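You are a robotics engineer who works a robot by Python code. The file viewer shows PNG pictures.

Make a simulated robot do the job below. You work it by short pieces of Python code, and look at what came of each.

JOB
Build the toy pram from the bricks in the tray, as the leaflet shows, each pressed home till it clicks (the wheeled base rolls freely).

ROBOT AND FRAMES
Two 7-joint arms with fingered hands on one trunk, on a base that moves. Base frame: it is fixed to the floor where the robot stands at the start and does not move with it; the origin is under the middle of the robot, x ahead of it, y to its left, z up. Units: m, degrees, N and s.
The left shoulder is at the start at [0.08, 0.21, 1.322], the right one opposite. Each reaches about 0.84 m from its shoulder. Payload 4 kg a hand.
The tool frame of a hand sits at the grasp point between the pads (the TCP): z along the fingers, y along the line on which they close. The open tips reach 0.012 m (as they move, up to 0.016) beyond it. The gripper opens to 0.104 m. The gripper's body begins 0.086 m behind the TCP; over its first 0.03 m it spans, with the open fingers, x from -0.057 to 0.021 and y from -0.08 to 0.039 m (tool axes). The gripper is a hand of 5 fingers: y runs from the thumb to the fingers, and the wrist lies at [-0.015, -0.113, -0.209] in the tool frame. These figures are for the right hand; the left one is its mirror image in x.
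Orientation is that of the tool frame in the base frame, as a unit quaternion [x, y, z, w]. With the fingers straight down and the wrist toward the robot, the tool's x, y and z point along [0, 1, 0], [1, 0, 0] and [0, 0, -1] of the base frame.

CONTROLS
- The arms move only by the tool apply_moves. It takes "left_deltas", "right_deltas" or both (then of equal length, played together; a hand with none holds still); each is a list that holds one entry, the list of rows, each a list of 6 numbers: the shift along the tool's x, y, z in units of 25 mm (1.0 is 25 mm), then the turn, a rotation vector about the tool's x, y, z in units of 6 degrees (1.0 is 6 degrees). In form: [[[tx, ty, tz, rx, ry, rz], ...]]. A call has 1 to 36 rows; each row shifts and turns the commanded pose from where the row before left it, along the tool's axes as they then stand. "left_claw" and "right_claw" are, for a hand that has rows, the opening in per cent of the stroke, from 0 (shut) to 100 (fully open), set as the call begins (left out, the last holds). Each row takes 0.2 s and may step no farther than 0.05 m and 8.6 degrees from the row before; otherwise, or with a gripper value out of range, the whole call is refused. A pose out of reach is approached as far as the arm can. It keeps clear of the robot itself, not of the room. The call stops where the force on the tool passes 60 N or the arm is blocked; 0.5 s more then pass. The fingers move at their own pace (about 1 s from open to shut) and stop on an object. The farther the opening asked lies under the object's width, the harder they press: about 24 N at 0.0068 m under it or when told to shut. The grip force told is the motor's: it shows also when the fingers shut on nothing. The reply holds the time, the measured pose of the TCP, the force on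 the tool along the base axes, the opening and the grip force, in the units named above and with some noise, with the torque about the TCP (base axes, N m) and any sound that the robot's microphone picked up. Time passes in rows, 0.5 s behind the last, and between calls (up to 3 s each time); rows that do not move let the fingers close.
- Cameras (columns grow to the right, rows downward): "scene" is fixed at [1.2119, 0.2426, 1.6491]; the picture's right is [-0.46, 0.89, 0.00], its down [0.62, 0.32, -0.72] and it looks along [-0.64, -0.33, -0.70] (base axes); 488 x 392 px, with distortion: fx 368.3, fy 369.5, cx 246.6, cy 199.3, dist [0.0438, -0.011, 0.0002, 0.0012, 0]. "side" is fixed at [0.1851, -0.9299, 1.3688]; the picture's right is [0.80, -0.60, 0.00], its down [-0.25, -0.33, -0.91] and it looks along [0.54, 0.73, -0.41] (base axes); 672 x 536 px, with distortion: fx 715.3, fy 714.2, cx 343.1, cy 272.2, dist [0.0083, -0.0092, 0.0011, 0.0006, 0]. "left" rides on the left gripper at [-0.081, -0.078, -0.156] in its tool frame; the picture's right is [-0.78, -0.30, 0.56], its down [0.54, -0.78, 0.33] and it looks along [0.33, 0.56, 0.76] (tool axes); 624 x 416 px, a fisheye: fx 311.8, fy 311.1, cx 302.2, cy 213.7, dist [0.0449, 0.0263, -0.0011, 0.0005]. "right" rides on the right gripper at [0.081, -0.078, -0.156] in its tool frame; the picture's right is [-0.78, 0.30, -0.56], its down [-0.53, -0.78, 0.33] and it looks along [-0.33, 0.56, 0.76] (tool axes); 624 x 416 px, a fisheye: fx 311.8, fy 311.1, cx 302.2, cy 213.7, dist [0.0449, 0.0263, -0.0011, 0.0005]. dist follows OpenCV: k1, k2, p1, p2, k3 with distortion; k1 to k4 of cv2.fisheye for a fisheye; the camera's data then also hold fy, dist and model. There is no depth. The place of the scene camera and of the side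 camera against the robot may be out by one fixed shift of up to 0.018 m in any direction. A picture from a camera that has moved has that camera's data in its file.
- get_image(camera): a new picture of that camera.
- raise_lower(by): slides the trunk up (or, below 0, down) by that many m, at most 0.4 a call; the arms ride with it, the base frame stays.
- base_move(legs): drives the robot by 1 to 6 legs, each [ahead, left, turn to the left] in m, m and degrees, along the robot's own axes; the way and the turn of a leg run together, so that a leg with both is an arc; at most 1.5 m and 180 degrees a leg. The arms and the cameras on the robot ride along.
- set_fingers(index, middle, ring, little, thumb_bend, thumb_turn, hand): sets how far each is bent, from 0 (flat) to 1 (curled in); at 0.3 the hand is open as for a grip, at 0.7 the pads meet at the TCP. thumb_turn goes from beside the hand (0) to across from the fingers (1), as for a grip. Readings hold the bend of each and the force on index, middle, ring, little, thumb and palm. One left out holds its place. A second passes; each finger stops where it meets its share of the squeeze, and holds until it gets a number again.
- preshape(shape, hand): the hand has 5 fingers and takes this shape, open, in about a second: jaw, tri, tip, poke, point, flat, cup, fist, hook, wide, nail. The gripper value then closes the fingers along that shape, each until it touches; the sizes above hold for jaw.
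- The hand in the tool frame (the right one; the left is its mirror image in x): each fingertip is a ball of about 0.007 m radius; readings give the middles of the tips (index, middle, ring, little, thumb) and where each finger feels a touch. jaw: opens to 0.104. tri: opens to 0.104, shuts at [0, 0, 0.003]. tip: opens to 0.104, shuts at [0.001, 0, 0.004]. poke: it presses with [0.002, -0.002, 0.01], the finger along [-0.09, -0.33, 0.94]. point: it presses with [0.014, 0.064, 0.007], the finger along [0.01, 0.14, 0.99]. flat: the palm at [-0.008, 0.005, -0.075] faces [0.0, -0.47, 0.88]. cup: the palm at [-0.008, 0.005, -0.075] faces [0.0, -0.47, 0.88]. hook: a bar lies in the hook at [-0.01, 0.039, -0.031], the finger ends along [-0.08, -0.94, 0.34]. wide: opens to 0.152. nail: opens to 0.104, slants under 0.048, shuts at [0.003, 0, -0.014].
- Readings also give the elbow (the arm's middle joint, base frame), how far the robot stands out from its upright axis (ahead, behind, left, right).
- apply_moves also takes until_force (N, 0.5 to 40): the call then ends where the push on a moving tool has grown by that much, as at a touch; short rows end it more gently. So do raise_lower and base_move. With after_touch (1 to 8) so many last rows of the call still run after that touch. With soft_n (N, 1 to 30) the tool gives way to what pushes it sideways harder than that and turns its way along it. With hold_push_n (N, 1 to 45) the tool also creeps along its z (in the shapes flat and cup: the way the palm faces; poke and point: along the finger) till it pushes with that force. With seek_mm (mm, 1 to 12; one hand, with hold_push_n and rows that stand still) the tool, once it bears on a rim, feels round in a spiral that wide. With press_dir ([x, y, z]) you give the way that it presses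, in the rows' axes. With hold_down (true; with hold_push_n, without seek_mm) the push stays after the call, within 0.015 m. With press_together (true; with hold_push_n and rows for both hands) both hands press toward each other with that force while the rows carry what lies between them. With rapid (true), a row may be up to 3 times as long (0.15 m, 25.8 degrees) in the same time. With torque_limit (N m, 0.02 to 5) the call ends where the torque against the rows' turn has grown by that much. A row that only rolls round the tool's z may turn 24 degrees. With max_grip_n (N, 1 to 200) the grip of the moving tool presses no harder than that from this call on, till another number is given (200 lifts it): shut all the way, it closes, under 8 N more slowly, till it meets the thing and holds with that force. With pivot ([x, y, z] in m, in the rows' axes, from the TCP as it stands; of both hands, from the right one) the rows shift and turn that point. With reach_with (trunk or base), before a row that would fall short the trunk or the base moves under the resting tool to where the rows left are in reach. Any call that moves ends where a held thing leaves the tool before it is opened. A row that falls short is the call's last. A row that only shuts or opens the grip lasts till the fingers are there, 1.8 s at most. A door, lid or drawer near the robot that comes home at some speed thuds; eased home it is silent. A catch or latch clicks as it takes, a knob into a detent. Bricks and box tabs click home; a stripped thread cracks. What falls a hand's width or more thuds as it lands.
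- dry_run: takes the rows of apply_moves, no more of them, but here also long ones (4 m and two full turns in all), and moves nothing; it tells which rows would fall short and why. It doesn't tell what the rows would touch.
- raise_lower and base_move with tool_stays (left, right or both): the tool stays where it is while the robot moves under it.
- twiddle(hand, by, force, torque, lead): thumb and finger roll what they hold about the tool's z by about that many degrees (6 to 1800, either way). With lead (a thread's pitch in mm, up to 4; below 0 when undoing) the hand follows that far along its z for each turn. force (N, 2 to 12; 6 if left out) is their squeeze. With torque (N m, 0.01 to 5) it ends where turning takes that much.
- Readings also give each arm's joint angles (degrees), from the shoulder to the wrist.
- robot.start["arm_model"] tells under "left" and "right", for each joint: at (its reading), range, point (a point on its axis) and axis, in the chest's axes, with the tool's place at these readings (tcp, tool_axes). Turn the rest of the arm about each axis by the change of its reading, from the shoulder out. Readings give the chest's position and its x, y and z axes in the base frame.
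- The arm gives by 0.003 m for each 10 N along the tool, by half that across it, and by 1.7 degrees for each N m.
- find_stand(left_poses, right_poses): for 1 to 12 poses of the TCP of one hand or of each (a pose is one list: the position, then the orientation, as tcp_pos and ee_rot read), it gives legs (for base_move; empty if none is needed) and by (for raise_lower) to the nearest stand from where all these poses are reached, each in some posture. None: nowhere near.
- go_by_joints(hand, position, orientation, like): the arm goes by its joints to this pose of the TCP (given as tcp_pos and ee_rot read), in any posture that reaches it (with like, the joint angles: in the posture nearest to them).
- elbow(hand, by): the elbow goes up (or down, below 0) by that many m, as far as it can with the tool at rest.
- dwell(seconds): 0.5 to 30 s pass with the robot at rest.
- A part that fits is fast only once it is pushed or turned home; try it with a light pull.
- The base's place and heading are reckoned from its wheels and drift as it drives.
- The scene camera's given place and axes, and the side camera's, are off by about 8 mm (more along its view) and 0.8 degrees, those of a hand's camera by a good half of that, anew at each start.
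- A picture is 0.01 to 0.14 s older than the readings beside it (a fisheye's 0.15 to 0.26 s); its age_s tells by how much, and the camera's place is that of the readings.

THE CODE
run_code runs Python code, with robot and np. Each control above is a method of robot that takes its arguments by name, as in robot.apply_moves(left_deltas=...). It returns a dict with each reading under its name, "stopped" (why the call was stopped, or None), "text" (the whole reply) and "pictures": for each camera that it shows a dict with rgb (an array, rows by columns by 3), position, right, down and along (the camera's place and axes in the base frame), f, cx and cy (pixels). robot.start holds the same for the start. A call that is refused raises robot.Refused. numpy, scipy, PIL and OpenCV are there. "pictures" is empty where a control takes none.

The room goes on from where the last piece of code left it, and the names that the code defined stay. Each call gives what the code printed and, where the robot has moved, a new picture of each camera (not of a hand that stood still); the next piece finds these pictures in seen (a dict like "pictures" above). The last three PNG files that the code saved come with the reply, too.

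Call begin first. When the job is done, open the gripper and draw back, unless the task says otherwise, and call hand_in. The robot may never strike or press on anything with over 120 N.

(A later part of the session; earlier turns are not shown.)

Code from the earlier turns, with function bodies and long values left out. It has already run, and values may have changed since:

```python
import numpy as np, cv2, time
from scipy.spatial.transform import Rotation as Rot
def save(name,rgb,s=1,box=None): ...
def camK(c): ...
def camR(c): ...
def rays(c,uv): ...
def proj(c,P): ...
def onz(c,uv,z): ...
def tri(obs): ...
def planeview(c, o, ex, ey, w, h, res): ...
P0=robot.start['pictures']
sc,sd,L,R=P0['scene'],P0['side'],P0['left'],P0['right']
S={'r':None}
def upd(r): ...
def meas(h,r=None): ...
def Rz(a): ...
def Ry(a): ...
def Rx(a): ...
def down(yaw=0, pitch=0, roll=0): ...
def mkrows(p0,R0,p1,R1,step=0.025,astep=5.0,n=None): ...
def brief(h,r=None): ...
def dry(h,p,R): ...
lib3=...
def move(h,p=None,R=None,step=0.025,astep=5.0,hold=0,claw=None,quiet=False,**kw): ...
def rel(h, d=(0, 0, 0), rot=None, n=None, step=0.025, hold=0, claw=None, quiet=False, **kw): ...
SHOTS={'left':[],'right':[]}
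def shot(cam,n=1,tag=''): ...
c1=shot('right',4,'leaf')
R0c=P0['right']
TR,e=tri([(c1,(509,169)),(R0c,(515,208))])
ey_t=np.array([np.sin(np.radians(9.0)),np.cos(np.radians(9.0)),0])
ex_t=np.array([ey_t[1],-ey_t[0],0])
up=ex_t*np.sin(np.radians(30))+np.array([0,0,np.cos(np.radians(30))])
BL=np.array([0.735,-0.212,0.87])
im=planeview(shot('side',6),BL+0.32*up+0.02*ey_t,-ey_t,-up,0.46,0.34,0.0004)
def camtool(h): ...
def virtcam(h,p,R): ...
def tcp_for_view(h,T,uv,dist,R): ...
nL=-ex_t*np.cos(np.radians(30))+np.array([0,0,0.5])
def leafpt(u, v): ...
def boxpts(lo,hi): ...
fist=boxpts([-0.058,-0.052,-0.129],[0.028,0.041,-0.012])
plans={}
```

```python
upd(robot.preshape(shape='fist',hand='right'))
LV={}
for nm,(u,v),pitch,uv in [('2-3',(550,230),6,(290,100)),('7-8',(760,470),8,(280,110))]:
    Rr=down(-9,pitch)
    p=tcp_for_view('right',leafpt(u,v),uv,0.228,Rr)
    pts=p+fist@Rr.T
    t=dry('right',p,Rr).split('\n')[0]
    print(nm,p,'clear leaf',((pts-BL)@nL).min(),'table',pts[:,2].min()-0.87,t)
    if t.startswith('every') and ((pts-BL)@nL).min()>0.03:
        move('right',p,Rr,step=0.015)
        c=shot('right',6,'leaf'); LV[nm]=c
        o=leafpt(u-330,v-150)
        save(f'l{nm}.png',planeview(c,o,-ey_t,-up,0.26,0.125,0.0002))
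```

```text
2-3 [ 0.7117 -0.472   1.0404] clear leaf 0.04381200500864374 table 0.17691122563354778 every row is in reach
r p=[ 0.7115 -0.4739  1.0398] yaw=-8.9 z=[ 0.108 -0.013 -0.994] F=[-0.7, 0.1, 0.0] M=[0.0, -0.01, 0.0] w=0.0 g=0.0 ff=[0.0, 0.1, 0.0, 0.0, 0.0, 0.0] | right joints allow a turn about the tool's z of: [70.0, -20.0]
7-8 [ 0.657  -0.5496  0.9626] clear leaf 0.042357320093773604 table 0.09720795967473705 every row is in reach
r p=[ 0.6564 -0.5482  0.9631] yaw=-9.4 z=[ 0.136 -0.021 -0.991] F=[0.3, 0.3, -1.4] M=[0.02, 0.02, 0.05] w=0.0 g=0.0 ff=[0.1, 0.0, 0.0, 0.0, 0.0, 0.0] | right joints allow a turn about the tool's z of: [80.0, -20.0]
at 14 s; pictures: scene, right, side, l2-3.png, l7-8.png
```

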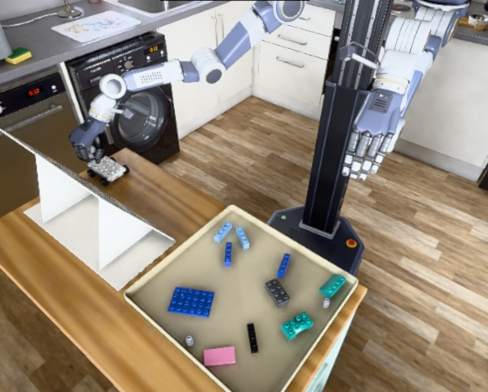

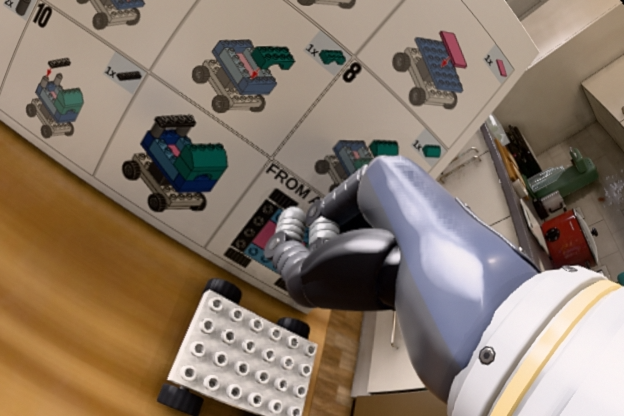

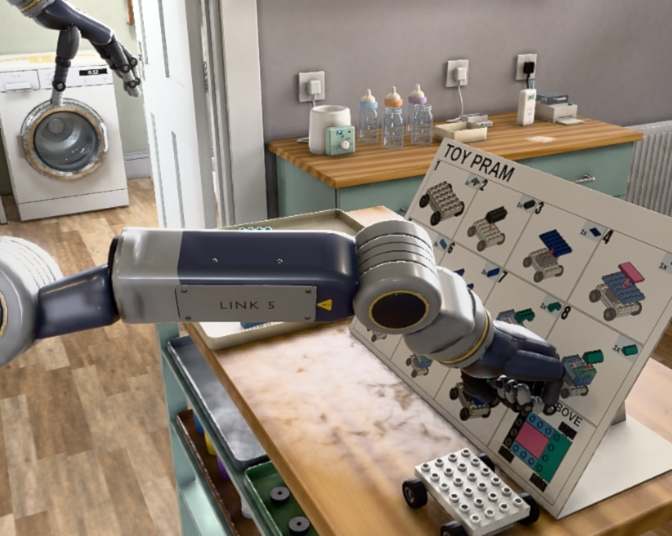

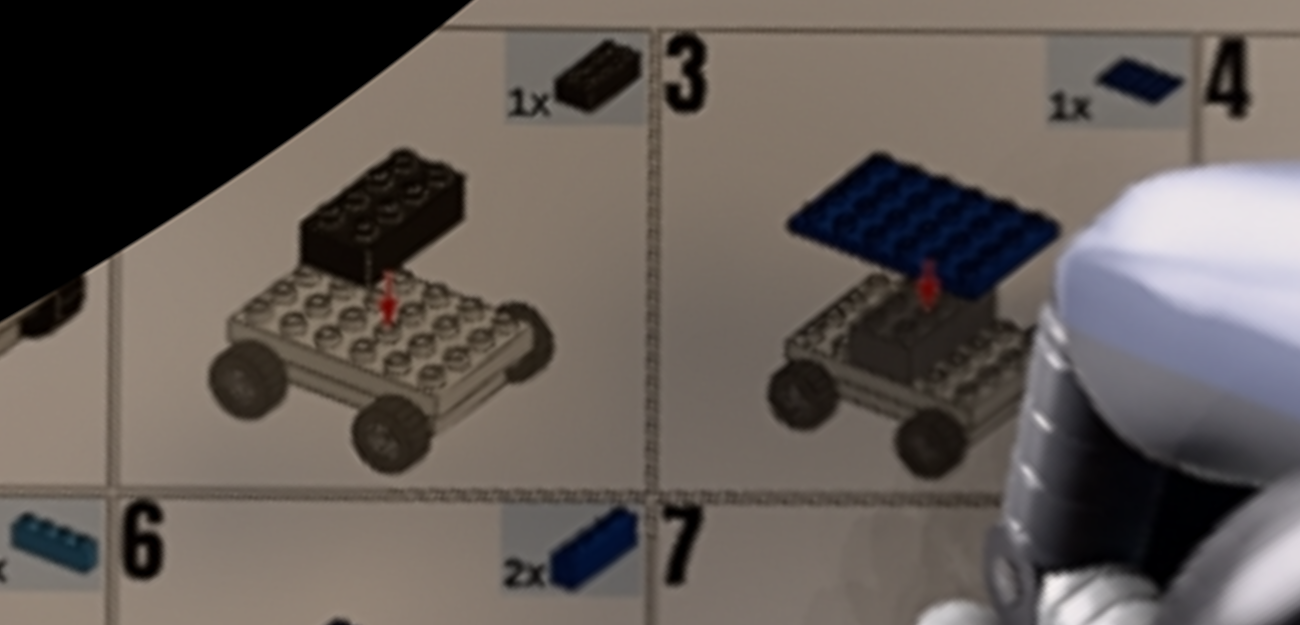

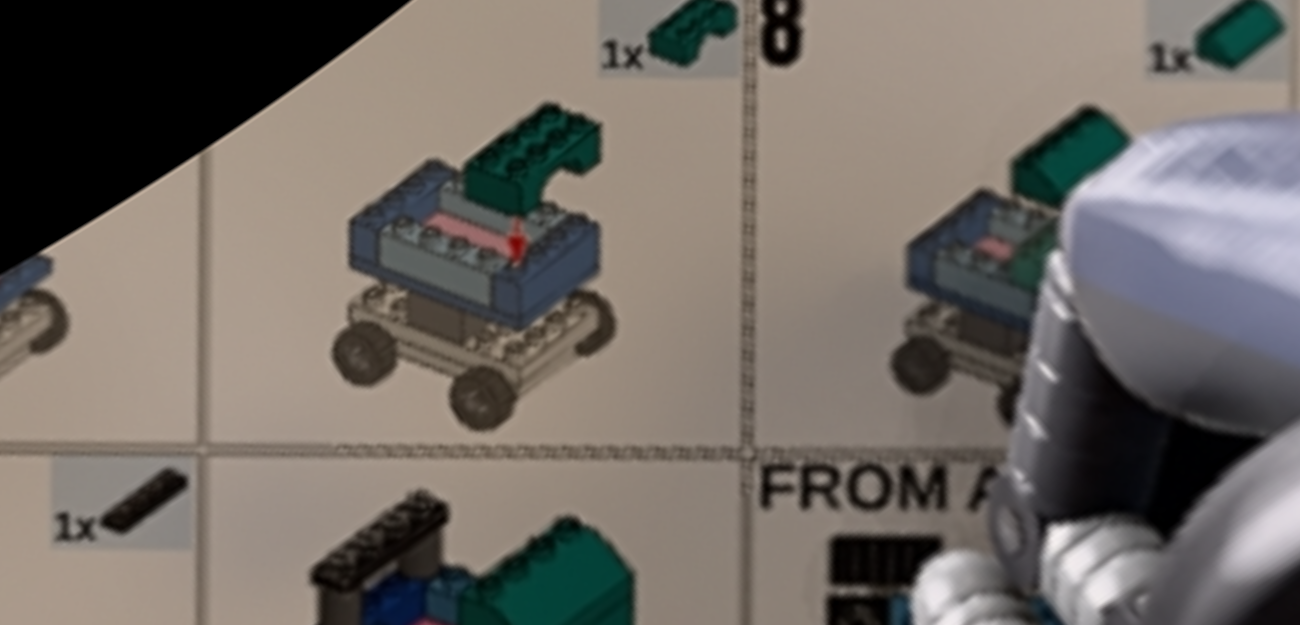

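```python
c=LV['7-8']
def gam(im,g=0.7): return (255*(im/255.)**g).astype(np.uint8)
save('a.png',gam(planeview(c,leafpt(290,530),-ey_t,-up,0.22,0.11,0.00017)))
save('b.png',gam(planeview(c,leafpt(800,70),-ey_t,-up,0.13,0.11,0.00017)))
c=LV['2-3']
save('c.png',gam(planeview(c,leafpt(20,300),-ey_t,-up,0.22,0.2,0.0002)))
```

```text
at 14 s; pictures: a.png, b.png, c.png
```

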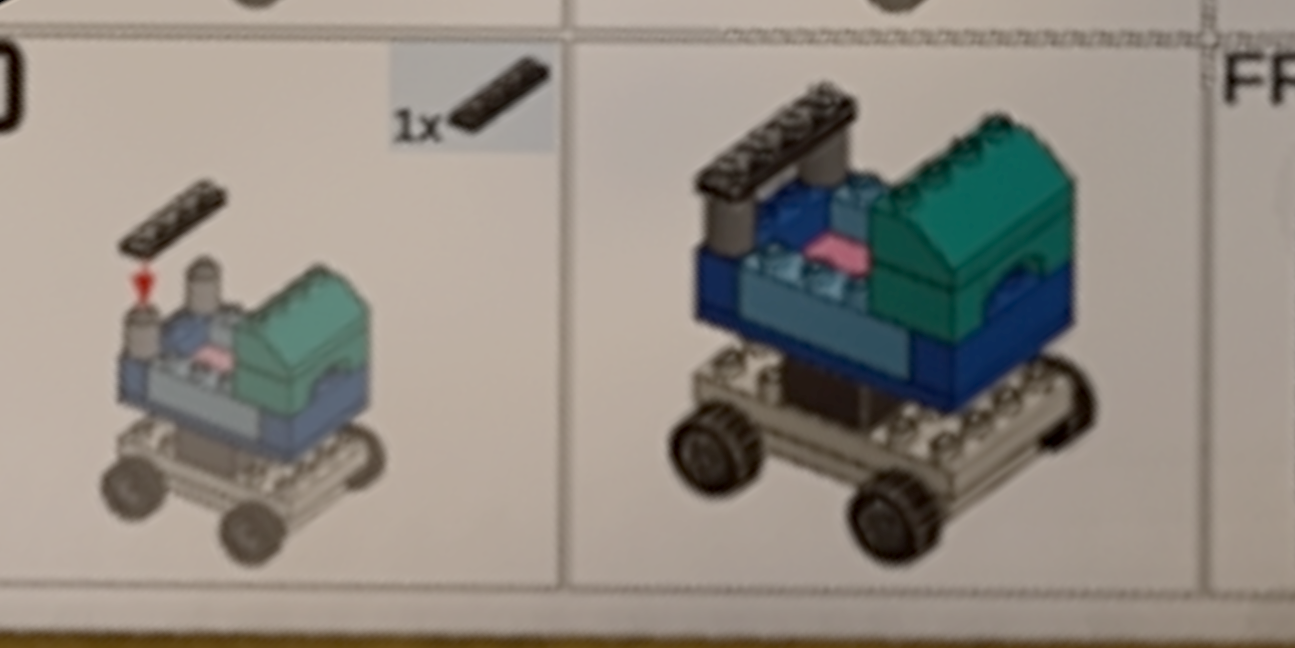

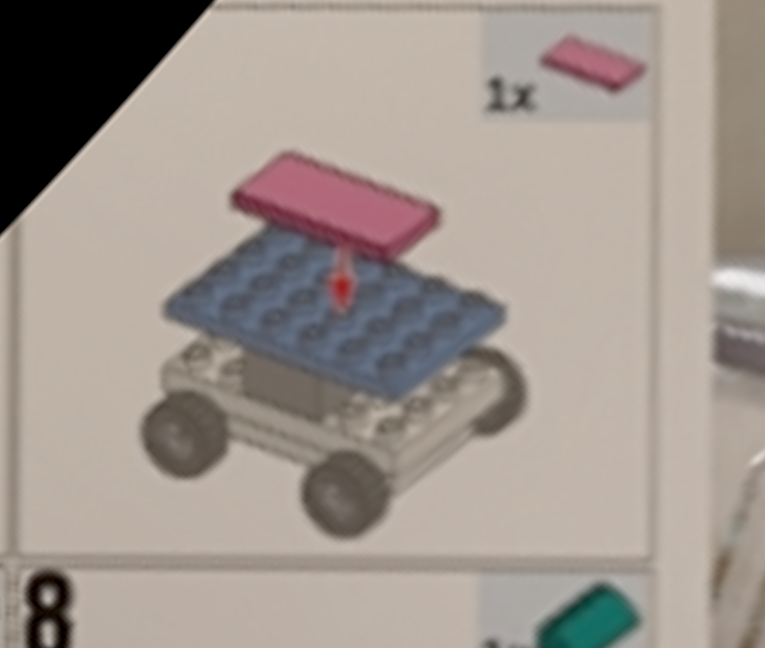

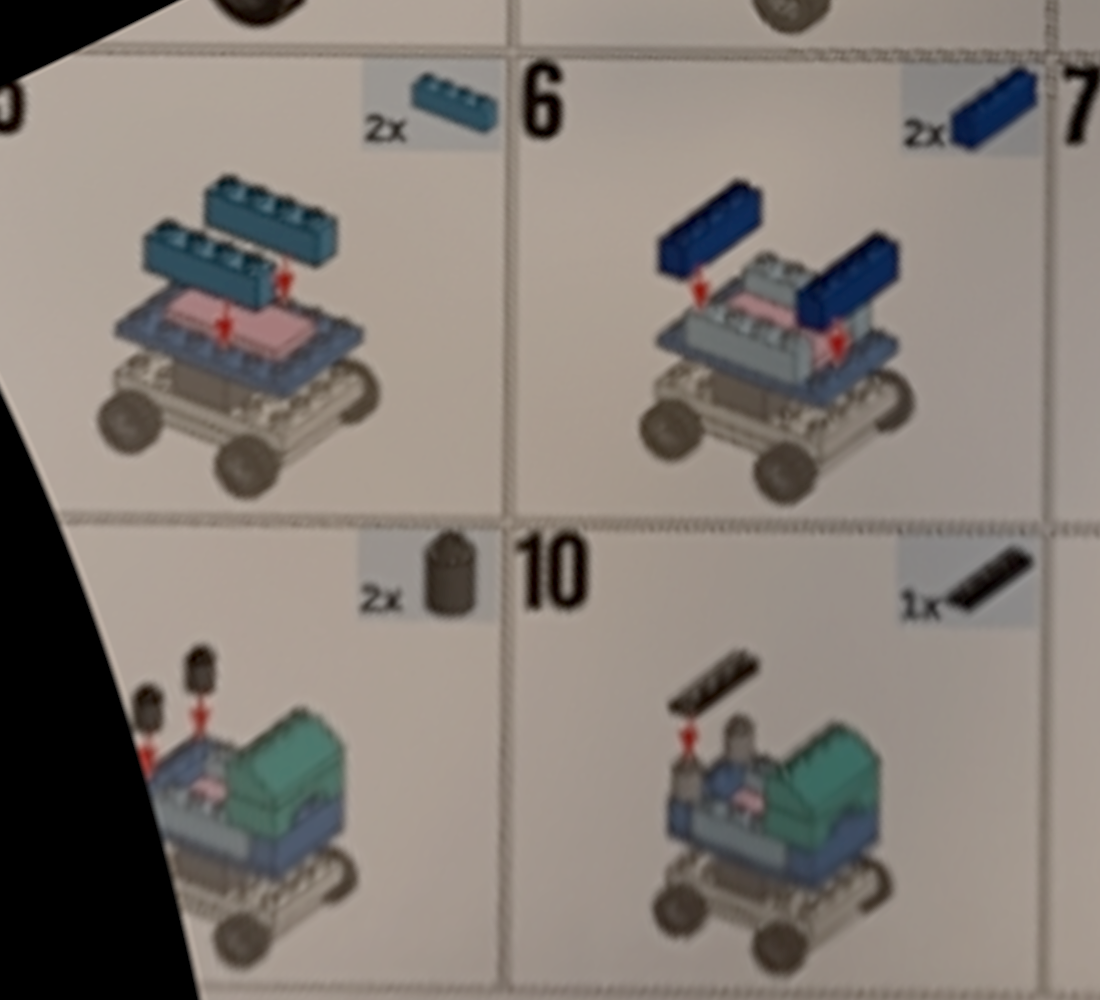

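```python
for c in SHOTS['right']:
    print(c['tR'].T@(c['position']-c['tp']), Rot.from_matrix(camR(c)@c['tR']).as_rotvec(degrees=True))
cs=[robot.get_image(camera='right')['pictures']['right'] for i in range(3)]
for c in cs: print(c['position'],c['right'],c['along'],c['age_s'])
print(np.std(cs[0]['rgb'].astype(float)-cs[1]['rgb'])/1.414)
save('a.png',LV['7-8']['rgb'],5,(140,260,340,416))
save('b.png',shot('side',6)['rgb'],6,(390,430,560,536))
```

```text
[ 0.0802 -0.0764 -0.1562] [  38.596   -38.4683 -143.5903]
[ 0.082  -0.0767 -0.1563] [  38.6243  -38.4608 -143.7565]
[ 0.0812 -0.0771 -0.1562] [  38.6847  -38.3604 -143.6502]
[ 0.5727 -0.4538  1.1078] [ 0.0879 -0.8014  0.5916] [ 0.5907 -0.4362 -0.6788] 0.239
[ 0.5727 -0.4538  1.1078] [ 0.0879 -0.8014  0.5916] [ 0.5907 -0.4362 -0.6788] 0.239
[ 0.5727 -0.4538  1.1078] [ 0.0879 -0.8014  0.5916] [ 0.5907 -0.4362 -0.6788] 0.239
0.834453061769632
at 14 s; pictures: a.png, b.png
```

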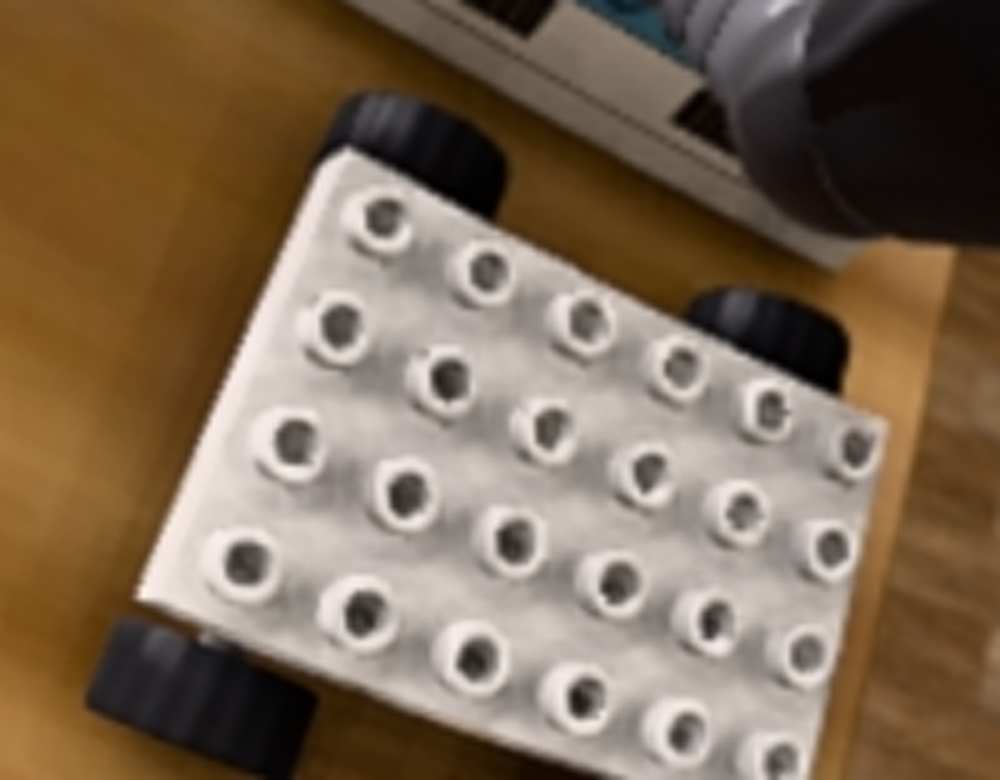

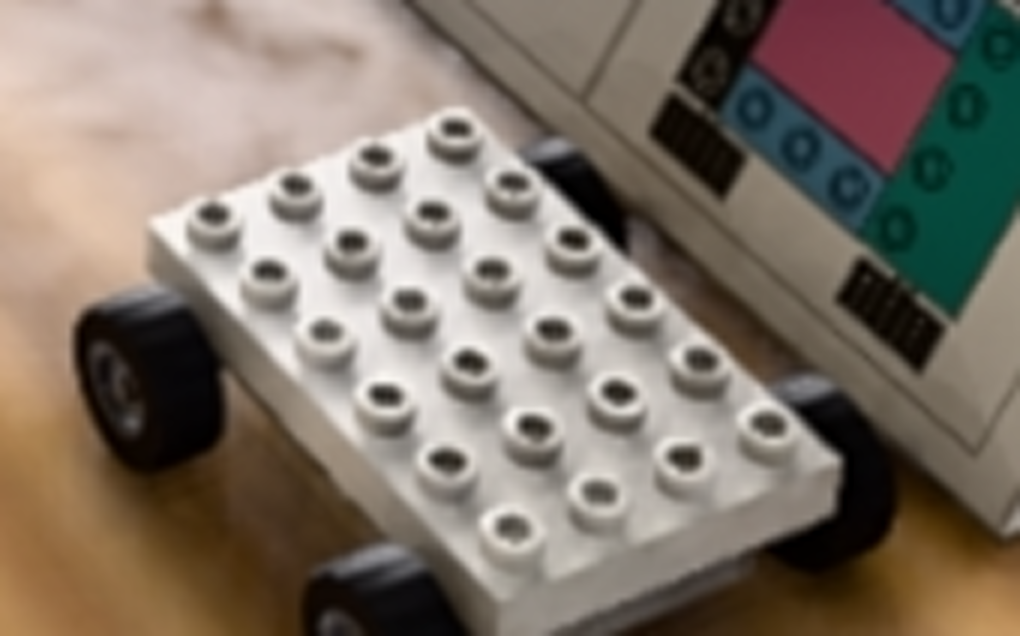

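```python
B0=np.array([0.60,-0.575,0.905])
cands=[]
for yaw,pitch,roll,uv,dist in [(-9,8,0,(230,200),0.23),(-30,0,0,(200,220),0.24),(15,0,0,(220,180),0.25),(-9,25,0,(200,280),0.22),(-9,-15,0,(250,150),0.25),(-20,5,-20,(150,200),0.23),(-5,5,20,(230,230),0.25),(-50,10,0,(180,260),0.24),(-9,0,0,(300,90),0.30),(-20,10,0,(90,250),0.28)]:
    Rr=down(yaw,pitch,roll); p=tcp_for_view('right',B0,uv,dist,Rr)
    pts=p+fist@Rr.T
    t=dry('right',p,Rr).split('\n')[0][:110]
    cl=((pts-BL)@nL).min(); tz=pts[:,2].min()-0.87
    print((yaw,pitch,roll),p,'leaf %.3f table %.3f'%(cl,tz),t)
    cands.append((p,Rr,cl,tz,t))
```

```text
(-9, 8, 0) [ 0.5505 -0.6209  0.939 ] leaf 0.112 table 0.074 every row is in reach
(-30, 0, 0) [ 0.5513 -0.6194  0.9657] leaf 0.114 table 0.108 every row is in reach
(15, 0, 0) [ 0.564  -0.6529  0.9581] leaf 0.084 table 0.100 right hand would fall short: row 3, 4 (row 3: joint 4 at its end (1 is at the shoulder); short by 0.023 m and 
(-9, 25, 0) [ 0.5917 -0.6178  0.962 ] leaf 0.100 table 0.081 every row is in reach
(-9, -15, 0) [ 0.5217 -0.6233  0.958 ] leaf 0.134 table 0.089 every row is in reach
(-20, 5, -20) [ 0.5581 -0.6415  0.9898] leaf 0.116 table 0.117 every row is in reach
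(-5, 5, 20) [ 0.5629 -0.6296  0.9499] leaf 0.089 table 0.067 right hand would fall short: row 2, 3 (row 2: joint 4 at its end (1 is at the shoulder); short by 0.004 m and 
(-50, 10, 0) [ 0.553  -0.6127  0.9782] leaf 0.124 table 0.111 every row is in reach
(-9, 0, 0) [ 0.4309 -0.6011  0.9217] leaf 0.204 table 0.064 every row is in reach
(-20, 10, 0) [ 0.5675 -0.6976  1.0244] leaf 0.127 table 0.157 every row is in reach
at 14 s; pictures: scene, side
```

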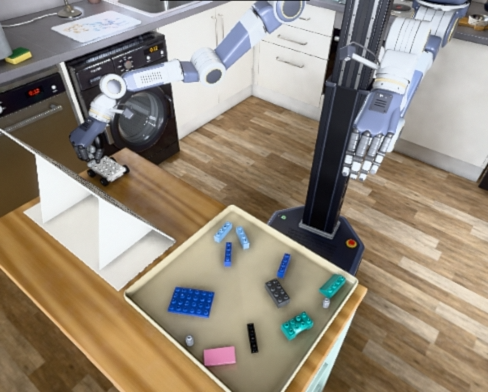

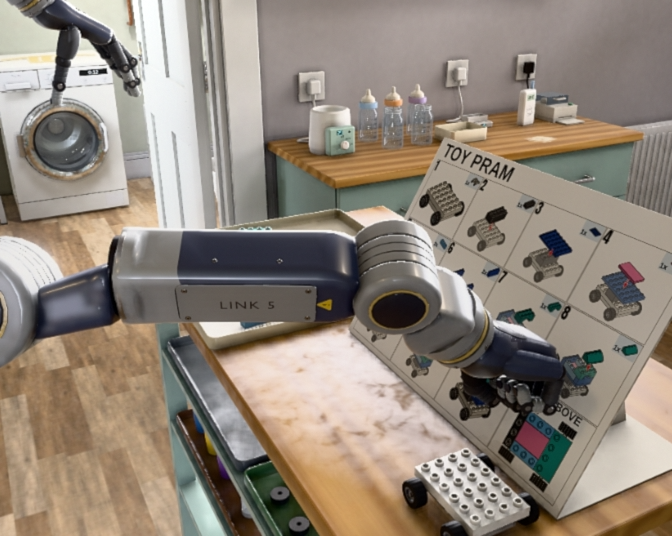

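```python
rel('right',(-0.02,0,0.02))
CAL=[LV['7-8']]
for i in [3,0,1,7,9,5,4,8]:
    p,Rr,cl,tz,t=cands[i]
    p=p.copy(); p[2]=max(p[2],0.955)
    move('right',p,Rr,step=0.02)
    CAL.append(shot('right',3,'base0'))
def mosaic(ims,cols=3):
    h,w=ims[0].shape[:2]; rows=(len(ims)+cols-1)//cols
    M=np.zeros((rows*h,cols*w,3),np.uint8)
    for i,im in enumerate(ims): M[(i//cols)*h:(i//cols+1)*h,(i%cols)*w:(i%cols+1)*w]=im
    return M
save('a.png',mosaic([c['rgb'] for c in CAL]),0.8)
for c in CAL: print(c['tR'].T@(c['position']-c['tp']), Rot.from_matrix(camR(c)@c['tR']).as_rotvec(degrees=True),c['joints'])
```

```text
r p=[ 0.636  -0.5485  0.9823] yaw=-9.4 z=[ 0.134 -0.022 -0.991] F=[0.2, -0.2, 0.4] M=[-0.01, -0.03, 0.01] w=0.0 g=0.0 ff=[0.1, 0.0, 0.1, 0.0, 0.0, 0.0] | right joints allow a turn about the tool's z of: [90.0, -30.0]
r p=[ 0.5929 -0.618   0.9632] yaw=-9.2 z=[ 0.42  -0.069 -0.905] F=[0.3, 0.0, 0.0] M=[0.0, -0.02, -0.03] w=0.0 g=0.1 ff=[0.1, 0.1, 0.0, 0.0, 0.0, 0.0] | right joints allow a turn about the tool's z of: [130.0, -30.0]
r p=[ 0.5486 -0.62    0.957 ] yaw=-8.9 z=[ 0.136 -0.02  -0.991] F=[0.0, 0.0, 0.3] M=[0.0, 0.0, -0.02] w=0.0 g=0.1 ff=[0.0, 0.1, 0.0, 0.0, 0.0, 0.0] | right joints allow a turn about the tool's z of: [110.0, -30.0]
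r p=[ 0.552  -0.6207  0.9648] yaw=-30.1 z=[-0.001  0.002 -1.   ] F=[-0.4, -0.9, -0.1] M=[-0.03, -0.03, -0.03] w=0.0 g=0.1 ff=[0.0, 0.0, 0.0, 0.1, 0.1, 0.0] | right joints allow a turn about the tool's z of: [80.0, -40.0]
r p=[ 0.5537 -0.6123  0.9787] yaw=-49.9 z=[ 0.116 -0.132 -0.985] F=[-0.6, -0.1, -0.3] M=[-0.01, -0.01, 0.01] w=0.0 g=0.1 ff=[0.0, 0.1, 0.1, 0.0, 0.0, 0.1] | right joints allow a turn about the tool's z of: [80.0, -80.0]
r p=[ 0.5666 -0.6989  1.0227] yaw=-20.1 z=[ 0.161 -0.06  -0.985] F=[0.3, 0.2, -1.3] M=[0.03, 0.02, -0.04] w=0.0 g=0.0 ff=[0.0, 0.1, 0.0, 0.0, 0.0, 0.1] | right joints allow a turn about the tool's z of: [80.0, -10.0]
r p=[ 0.5588 -0.6401  0.9928] yaw=-20.2 z=[-0.038 -0.348 -0.937] F=[-0.2, 0.3, 0.4] M=[-0.03, 0.02, 0.0] w=0.0 g=0.1 ff=[0.0, 0.1, 0.0, 0.0, 0.1, 0.0] | right joints allow a turn about the tool's z of: [90.0, -50.0]
r p=[ 0.5207 -0.6233  0.9566] yaw=-9.0 z=[-0.257  0.041 -0.966] F=[0.4, 0.5, -1.0] M=[0.05, -0.02, 0.02] w=0.0 g=0.0 ff=[0.0, 0.1, 0.0, 0.1, 0.0, 0.0] | right joints allow a turn about the tool's z of: [80.0, -10.0]
r p=[ 0.4307 -0.6019  0.9544] yaw=-8.6 z=[-0.    -0.006 -1.   ] F=[-0.4, -0.7, 0.1] M=[-0.01, -0.02, 0.02] w=0.0962 g=0.1 ff=[0.0, 0.0, 0.0, 0.1, 0.0, 0.0] | right joints allow a turn about the tool's z of: [160.0, -60.0]
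[ 0.0812 -0.0771 -0.1562] [  38.6847  -38.3604 -143.6502] [42.6, 58.5, -19.3, 30.6, 38.9, -47.5, -32.8]
[ 0.081  -0.0765 -0.1586] [  38.5984  -38.5869 -143.6111] [55.5, 46.7, -12.2, 40.8, 61.2, -44.0, -63.3]
[ 0.0812 -0.0765 -0.1555] [  38.7848  -38.3768 -143.6438] [58.2, 51.3, -19.1, 42.4, 44.9, -57.1, -45.2]
[ 0.0821 -0.0766 -0.158 ] [  38.5963  -38.6431 -143.4224] [54.1, 52.1, -22.3, 47.0, 23.1, -59.7, -9.2]
[ 0.0818 -0.077  -0.1566] [  38.451   -38.695  -143.5819] [52.3, 42.6, -24.4, 61.9, 0.0, -56.9, 22.9]
[ 0.0818 -0.0768 -0.1594] [  38.6699  -38.4636 -143.5994] [57.4, 66.0, -18.3, 27.4, 43.4, -52.1, -37.8]
[ 0.0808 -0.0772 -0.155 ] [  38.6119  -38.4544 -143.6876] [56.4, 50.9, -32.4, 54.2, 14.5, -54.4, -13.3]
[ 0.0813 -0.0779 -0.1558] [  38.5837  -38.441  -143.4472] [52.7, 66.7, -25.7, 22.6, 36.5, -69.2, -36.9]
[ 0.0817 -0.0765 -0.1544] [  38.6131  -38.7756 -143.5177] [73.0, 39.3, -24.3, 67.0, 39.8, -74.8, -41.9]
at 32 s; pictures: scene, right, side, a.png
```

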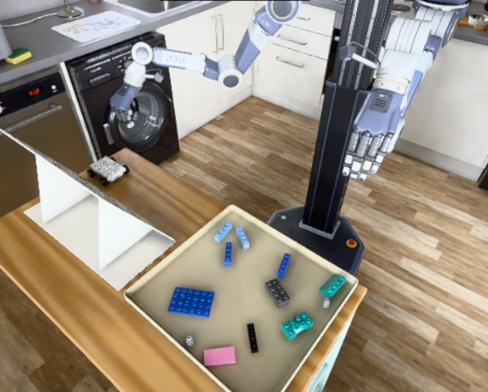

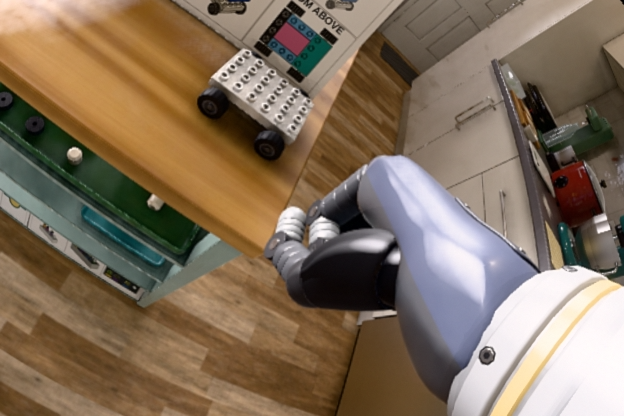

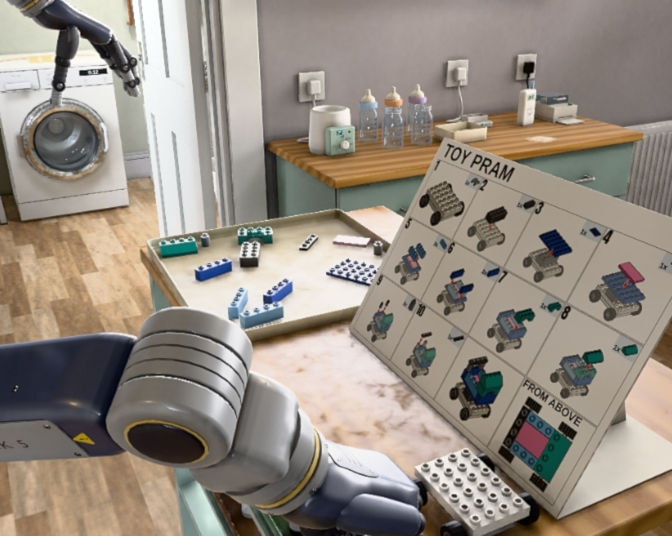

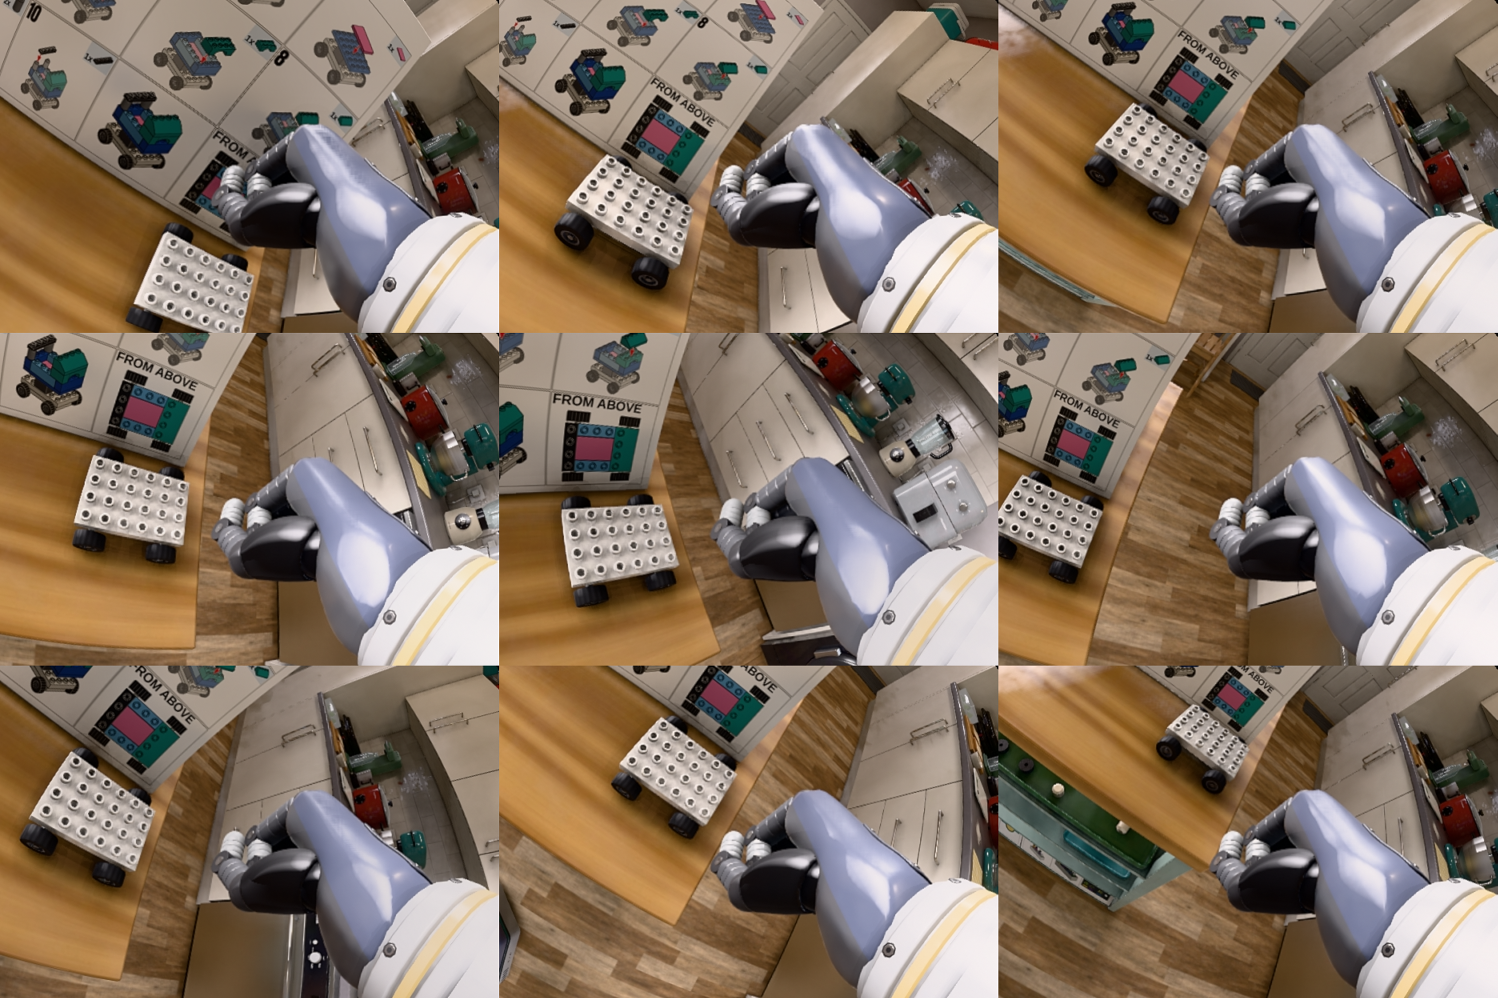

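```python
lib4 = r'''
from scipy.optimize import least_squares, minimize
from scipy import ndimage as ndi
PITCH=0.016
def grid(nu,nv): return np.array([[(i-(nu-1)/2)*PITCH,(j-(nv-1)/2)*PITCH,0] for i in range(nu) for j in range(nv)])
def gray(c): return c['rgb'].astype(np.float32).mean(2)
def samp(g,uv): return ndi.map_coordinates(g,[uv[...,1],uv[...,0]],order=1,mode='nearest')
def holes(c,P,R=np.eye(3),rin=0.0026,rout=0.0042,g=None,search=0.003):
    # centre of each dark stud hole near the 3D points P (stud tops); gives pixels and a score
    g=gray(c) if g is None else g
    res=0.0002; n=int(round((search+rout+0.0008)/res)); a=np.arange(-n,n+1)*res
    U,V=np.meshgrid(a,a); m=int(round((rout+0.0004)/res)); b=np.arange(-m,m+1)*res
    rr=np.hypot(*np.meshgrid(b,b)); din=np.clip((rin-rr)/res+0.5,0,1); dout=np.clip((rout-rr)/res+0.5,0,1)-din
    T=(dout/dout.sum()-din/din.sum()).astype(np.float32)
    out=[];sc=[]
    for p in P:
        W=p+U[...,None]*R[:,0]+V[...,None]*R[:,1]
        uv=proj(c,W.reshape(-1,3)).reshape(U.shape+(2,))
        if uv[n,n,0]<4 or uv[n,n,1]<4 or uv[n,n,0]>g.shape[1]-5 or uv[n,n,1]>g.shape[0]-5:
            out.append(uv[n,n]); sc.append(-1); continue
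        im=ndi.map_coordinates(g,[uv[...,1],uv[...,0]],order=3,mode='nearest',prefilter=False).astype(np.float32)
        Cc=cv2.matchTemplate(im,T,cv2.TM_CCORR)
        i,j=np.unravel_index(Cc.argmax(),Cc.shape); s=Cc[i,j]
        if i in (0,Cc.shape[0]-1) or j in (0,Cc.shape[1]-1): out.append(uv[n,n]); sc.append(-1); continue
        di=0.5*(Cc[i-1,j]-Cc[i+1,j])/(Cc[i-1,j]-2*s+Cc[i+1,j]); dj=0.5*(Cc[i,j-1]-Cc[i,j+1])/(Cc[i,j-1]-2*s+Cc[i,j+1])
        q=p+((j+dj+m-n)*res)*R[:,0]+((i+di+m-n)*res)*R[:,1]
        out.append(proj(c,q)[0]); sc.append(s)
    return np.array(out),np.array(sc)
def coarse(c,p0,yaw0,G,rng=0.02,yr=8):
    g=gray(c); d=cv2.GaussianBlur(g,(0,0),4)-cv2.GaussianBlur(g,(0,0),1.2)
    best=(-1e9,)
    a=np.arange(-rng,rng+1e-9,0.001); D=np.array([[x,y,0] for x in a for y in a])
    for yw in np.arange(yaw0-yr,yaw0+yr+.1,1.5):
        Pw=(G@Rz(yw).T+p0)[None]+D[:,None]
        s=samp(d,proj(c,Pw.reshape(-1,3)).reshape(len(D),len(G),2)).mean(1)
        if s.max()>best[0]: best=(s.max(),p0+D[s.argmax()],yw)
    return best
def mosaic(ims,cols=3):
    h,w=ims[0].shape[:2]; rows=(len(ims)+cols-1)//cols
    M=np.zeros((rows*h,cols*w,3),np.uint8)
    for i,im in enumerate(ims): M[(i//cols)*h:(i//cols+1)*h,(i%cols)*w:(i%cols+1)*w]=im
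    return M
def gam(im,g=0.7): return (255*(im/255.)**g).astype(np.uint8)
def zoom(c,ctr,half=(60,50),s=4,pts=None,segs=None,g=1.0):
    x0=int(round(ctr[0]-half[0])); y0=int(round(ctr[1]-half[1]))
    M=np.array([[s,0,(-x0+0.5)*s-0.5],[0,s,(-y0+0.5)*s-0.5]],float)
    im=cv2.warpAffine(c['rgb'],M,(2*half[0]*s,2*half[1]*s),flags=cv2.INTER_CUBIC)
    if g!=1: im=gam(im,g)
    im=np.ascontiguousarray(im)
    f=lambda q: tuple(int(round(v*8)) for v in (M[:,:2]@q+M[:,2]))
    if pts is not None:
        for q in pts: cv2.circle(im,f(q),12,(255,0,0),-1,cv2.LINE_AA,3)
    if segs is not None:
        for sg in segs:
            col=(255,255,0)
            if isinstance(sg,tuple): sg,col=sg
            for a,b in zip(sg[:-1],sg[1:]): cv2.line(im,f(a),f(b),col,1,cv2.LINE_AA,3)
    return im
'''
open('lib4.py','w').write(lib4); exec(lib4)
G46=grid(6,4)
print(onz(CAL[0],[(217,304),(311,350),(189,373),(295,412)],0.915))
ims=[];OBS=[]
for c in CAL:
    s,p,yw=coarse(c,np.array([0.60,-0.575,0.915]),81,G46,rng=0.022)
    uv,sc_=holes(c,G46@Rz(yw).T+p)
    print(round(s,1),p,yw,(sc_>15).sum(),np.median(sc_).round(1))
    OBS.append((uv,sc_))
    ims.append(zoom(c,proj(c,p)[0],(85,75),3,uv[sc_>15]))
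save('a.png',mosaic(ims))
```

```text
[[ 0.6359 -0.5189  0.915 ]
 [ 0.6222 -0.599   0.915 ]
 [ 0.5879 -0.5105  0.915 ]
 [ 0.5748 -0.5897  0.915 ]]
65.2 [ 0.605 -0.554  0.915] 80.5 23 83.2
74.3 [ 0.611 -0.554  0.915] 80.5 24 106.0
67.0 [ 0.607 -0.553  0.915] 80.5 24 89.1
68.5 [ 0.61  -0.554  0.915] 80.5 24 89.6
68.5 [ 0.61  -0.555  0.915] 80.5 24 89.1
76.5 [ 0.609 -0.553  0.915] 80.5 23 111.0
71.3 [ 0.607 -0.554  0.915] 80.5 24 100.4
56.3 [ 0.605 -0.553  0.915] 80.5 24 88.0
36.5 [ 0.608 -0.553  0.915] 80.5 24 62.7
at 32 s; pictures: a.png
```

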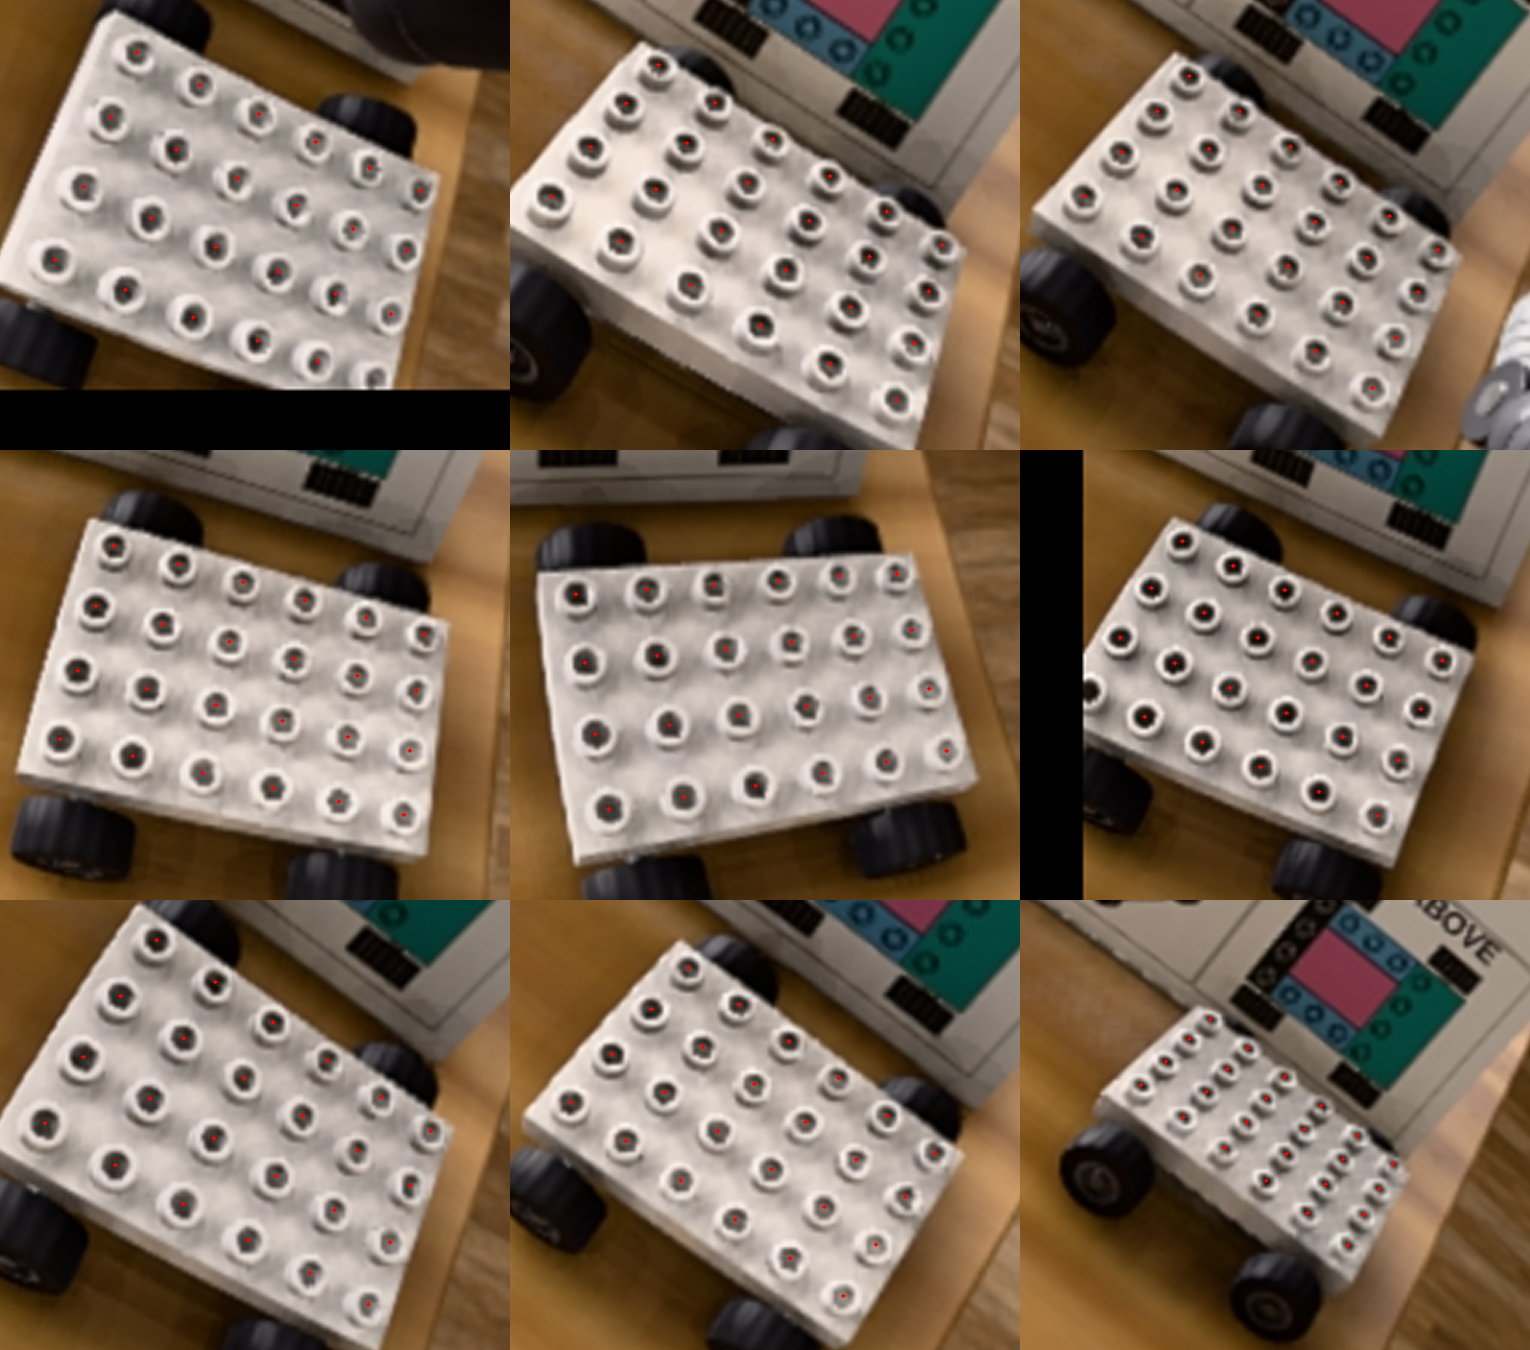

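```python
NOM={'right':(np.array([0.081,-0.078,-0.156]),None),'left':(np.array([-0.081,-0.078,-0.156]),None)}
def ortho(M):
    u,s,vt=np.linalg.svd(M); return u@vt
Qr=ortho(np.mean([camR(c)@c['tR'] for c in CAL],0))
def corr(c,x,mode):
    c=dict(c)
    if mode=='cam': W=ortho(camR(c)); p=c['position']
    else: W=Qr@c['tR'].T; p=c['tp']+c['tR']@NOM['right'][0]
    c['position']=p+W.T@x[:3]
    c['right'],c['down'],c['along']=Rot.from_rotvec(x[3:6]).as_matrix()@W
    return c
for mode in ('cam','tcp'):
  for freescale in (False,True):
    def res(x):
        P=(G46*(x[10] if freescale else 1))@Rz(x[9]).T+x[6:9]
        return np.concatenate([(proj(corr(c,x,mode),P)-uv)[s>15].ravel() for c,(uv,s) in zip(CAL,OBS)]+[[x[10]-1]])
    o=least_squares(res,np.r_[np.zeros(6),0.607,-0.553,0.915,80.5,1],x_scale=[1e-3]*3+[1e-2]*3+[1e-3]*3+[1,.01])
    print(mode,freescale,'rms',np.sqrt(np.mean(o.fun**2)).round(3),o.x[:3]*1000,np.degrees(o.x[3:6]),o.x[6:])
    P=(G46*(o.x[10] if freescale else 1))@Rz(o.x[9]).T+o.x[6:9]
    print([np.round((proj(corr(c,o.x,mode),P)-uv)[s>15].mean(0),1).tolist() for c,(uv,s) in zip(CAL,OBS)])
# per-view PnP
for c,(uv,s) in zip(CAL,OBS):
    f=lambda x:(proj(c,G46@(Rot.from_rotvec(x[3:]).as_matrix()@Rz(80.5)).T+x[:3])-uv)[s>15].ravel()
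    o=least_squares(f,[0.607,-0.553,0.915,0,0,0],x_scale=[1e-3]*3+[1e-2]*3)
    print(np.sqrt(np.mean(o.fun**2)).round(2),o.x[:3],np.degrees(o.x[3:]))
```

```text
cam False rms 0.755 [ 6.7646  2.0268 -1.7563] [-0.2725 -0.233   0.0374] [ 0.6045 -0.5582  0.9234 80.4352  1.    ]
[[-0.3, -0.7], [-1.3, 0.3], [0.3, -1.0], [-0.8, 0.9], [0.5, -0.8], [-0.5, 0.9], [0.8, 0.7], [1.1, -0.5], [0.0, 0.3]]
cam True rms 0.747 [ 6.8991  2.1071 -1.6154] [-0.293  -0.2001  0.0283] [ 0.6045 -0.5582  0.9236 80.4376  0.9958]
[[-0.2, -0.6], [-1.3, 0.3], [0.3, -1.0], [-0.8, 1.0], [0.5, -0.8], [-0.6, 0.9], [0.8, 0.7], [1.1, -0.5], [0.1, 0.2]]
tcp False rms 0.571 [ 3.6054  2.6766 -0.4547] [-0.2933  0.0813 -0.011 ] [ 0.6039 -0.5557  0.9188 80.4248  1.    ]
[[-0.5, -0.3], [-0.5, -0.1], [1.0, -0.1], [-0.3, -0.8], [0.3, 0.2], [-0.3, 0.1], [-0.0, 1.2], [0.7, -0.2], [-0.5, 0.1]]
tcp True rms 0.567 [ 3.686   2.7274 -0.3657] [-0.3057  0.1013 -0.0167] [ 0.6038 -0.5557  0.9189 80.4261  0.9974]
[[-0.5, -0.2], [-0.5, -0.1], [1.0, -0.1], [-0.3, -0.8], [0.3, 0.2], [-0.4, 0.1], [-0.0, 1.2], [0.7, -0.3], [-0.4, 0.0]]
0.13 [ 0.6051 -0.5527  0.9181] [ 0.1574 -0.3324 -0.128 ]
0.09 [ 0.6075 -0.5532  0.919 ] [ 0.4182 -0.0687 -0.0223]
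0.1 [ 0.6055 -0.5525  0.9172] [ 0.2221 -0.13   -0.2198]
0.12 [ 0.6081 -0.5534  0.9175] [ 0.1859 -0.9683 -0.0995]
0.1 [ 0.6092 -0.5543  0.9173] [ 0.0556 -1.0724  0.0761]
0.08 [ 0.6074 -0.5525  0.9189] [ 0.082  -0.4448 -0.2519]
0.1 [ 0.6068 -0.5542  0.9154] [ 0.2625 -0.6297 -0.1104]
0.11 [ 0.6038 -0.5517  0.9164] [ 0.0951 -0.3763 -0.283 ]
0.11 [ 0.6062 -0.5525  0.9167] [ 0.3289  0.026  -0.1807]
at 32 s; pictures: none, as the robot has not moved
```

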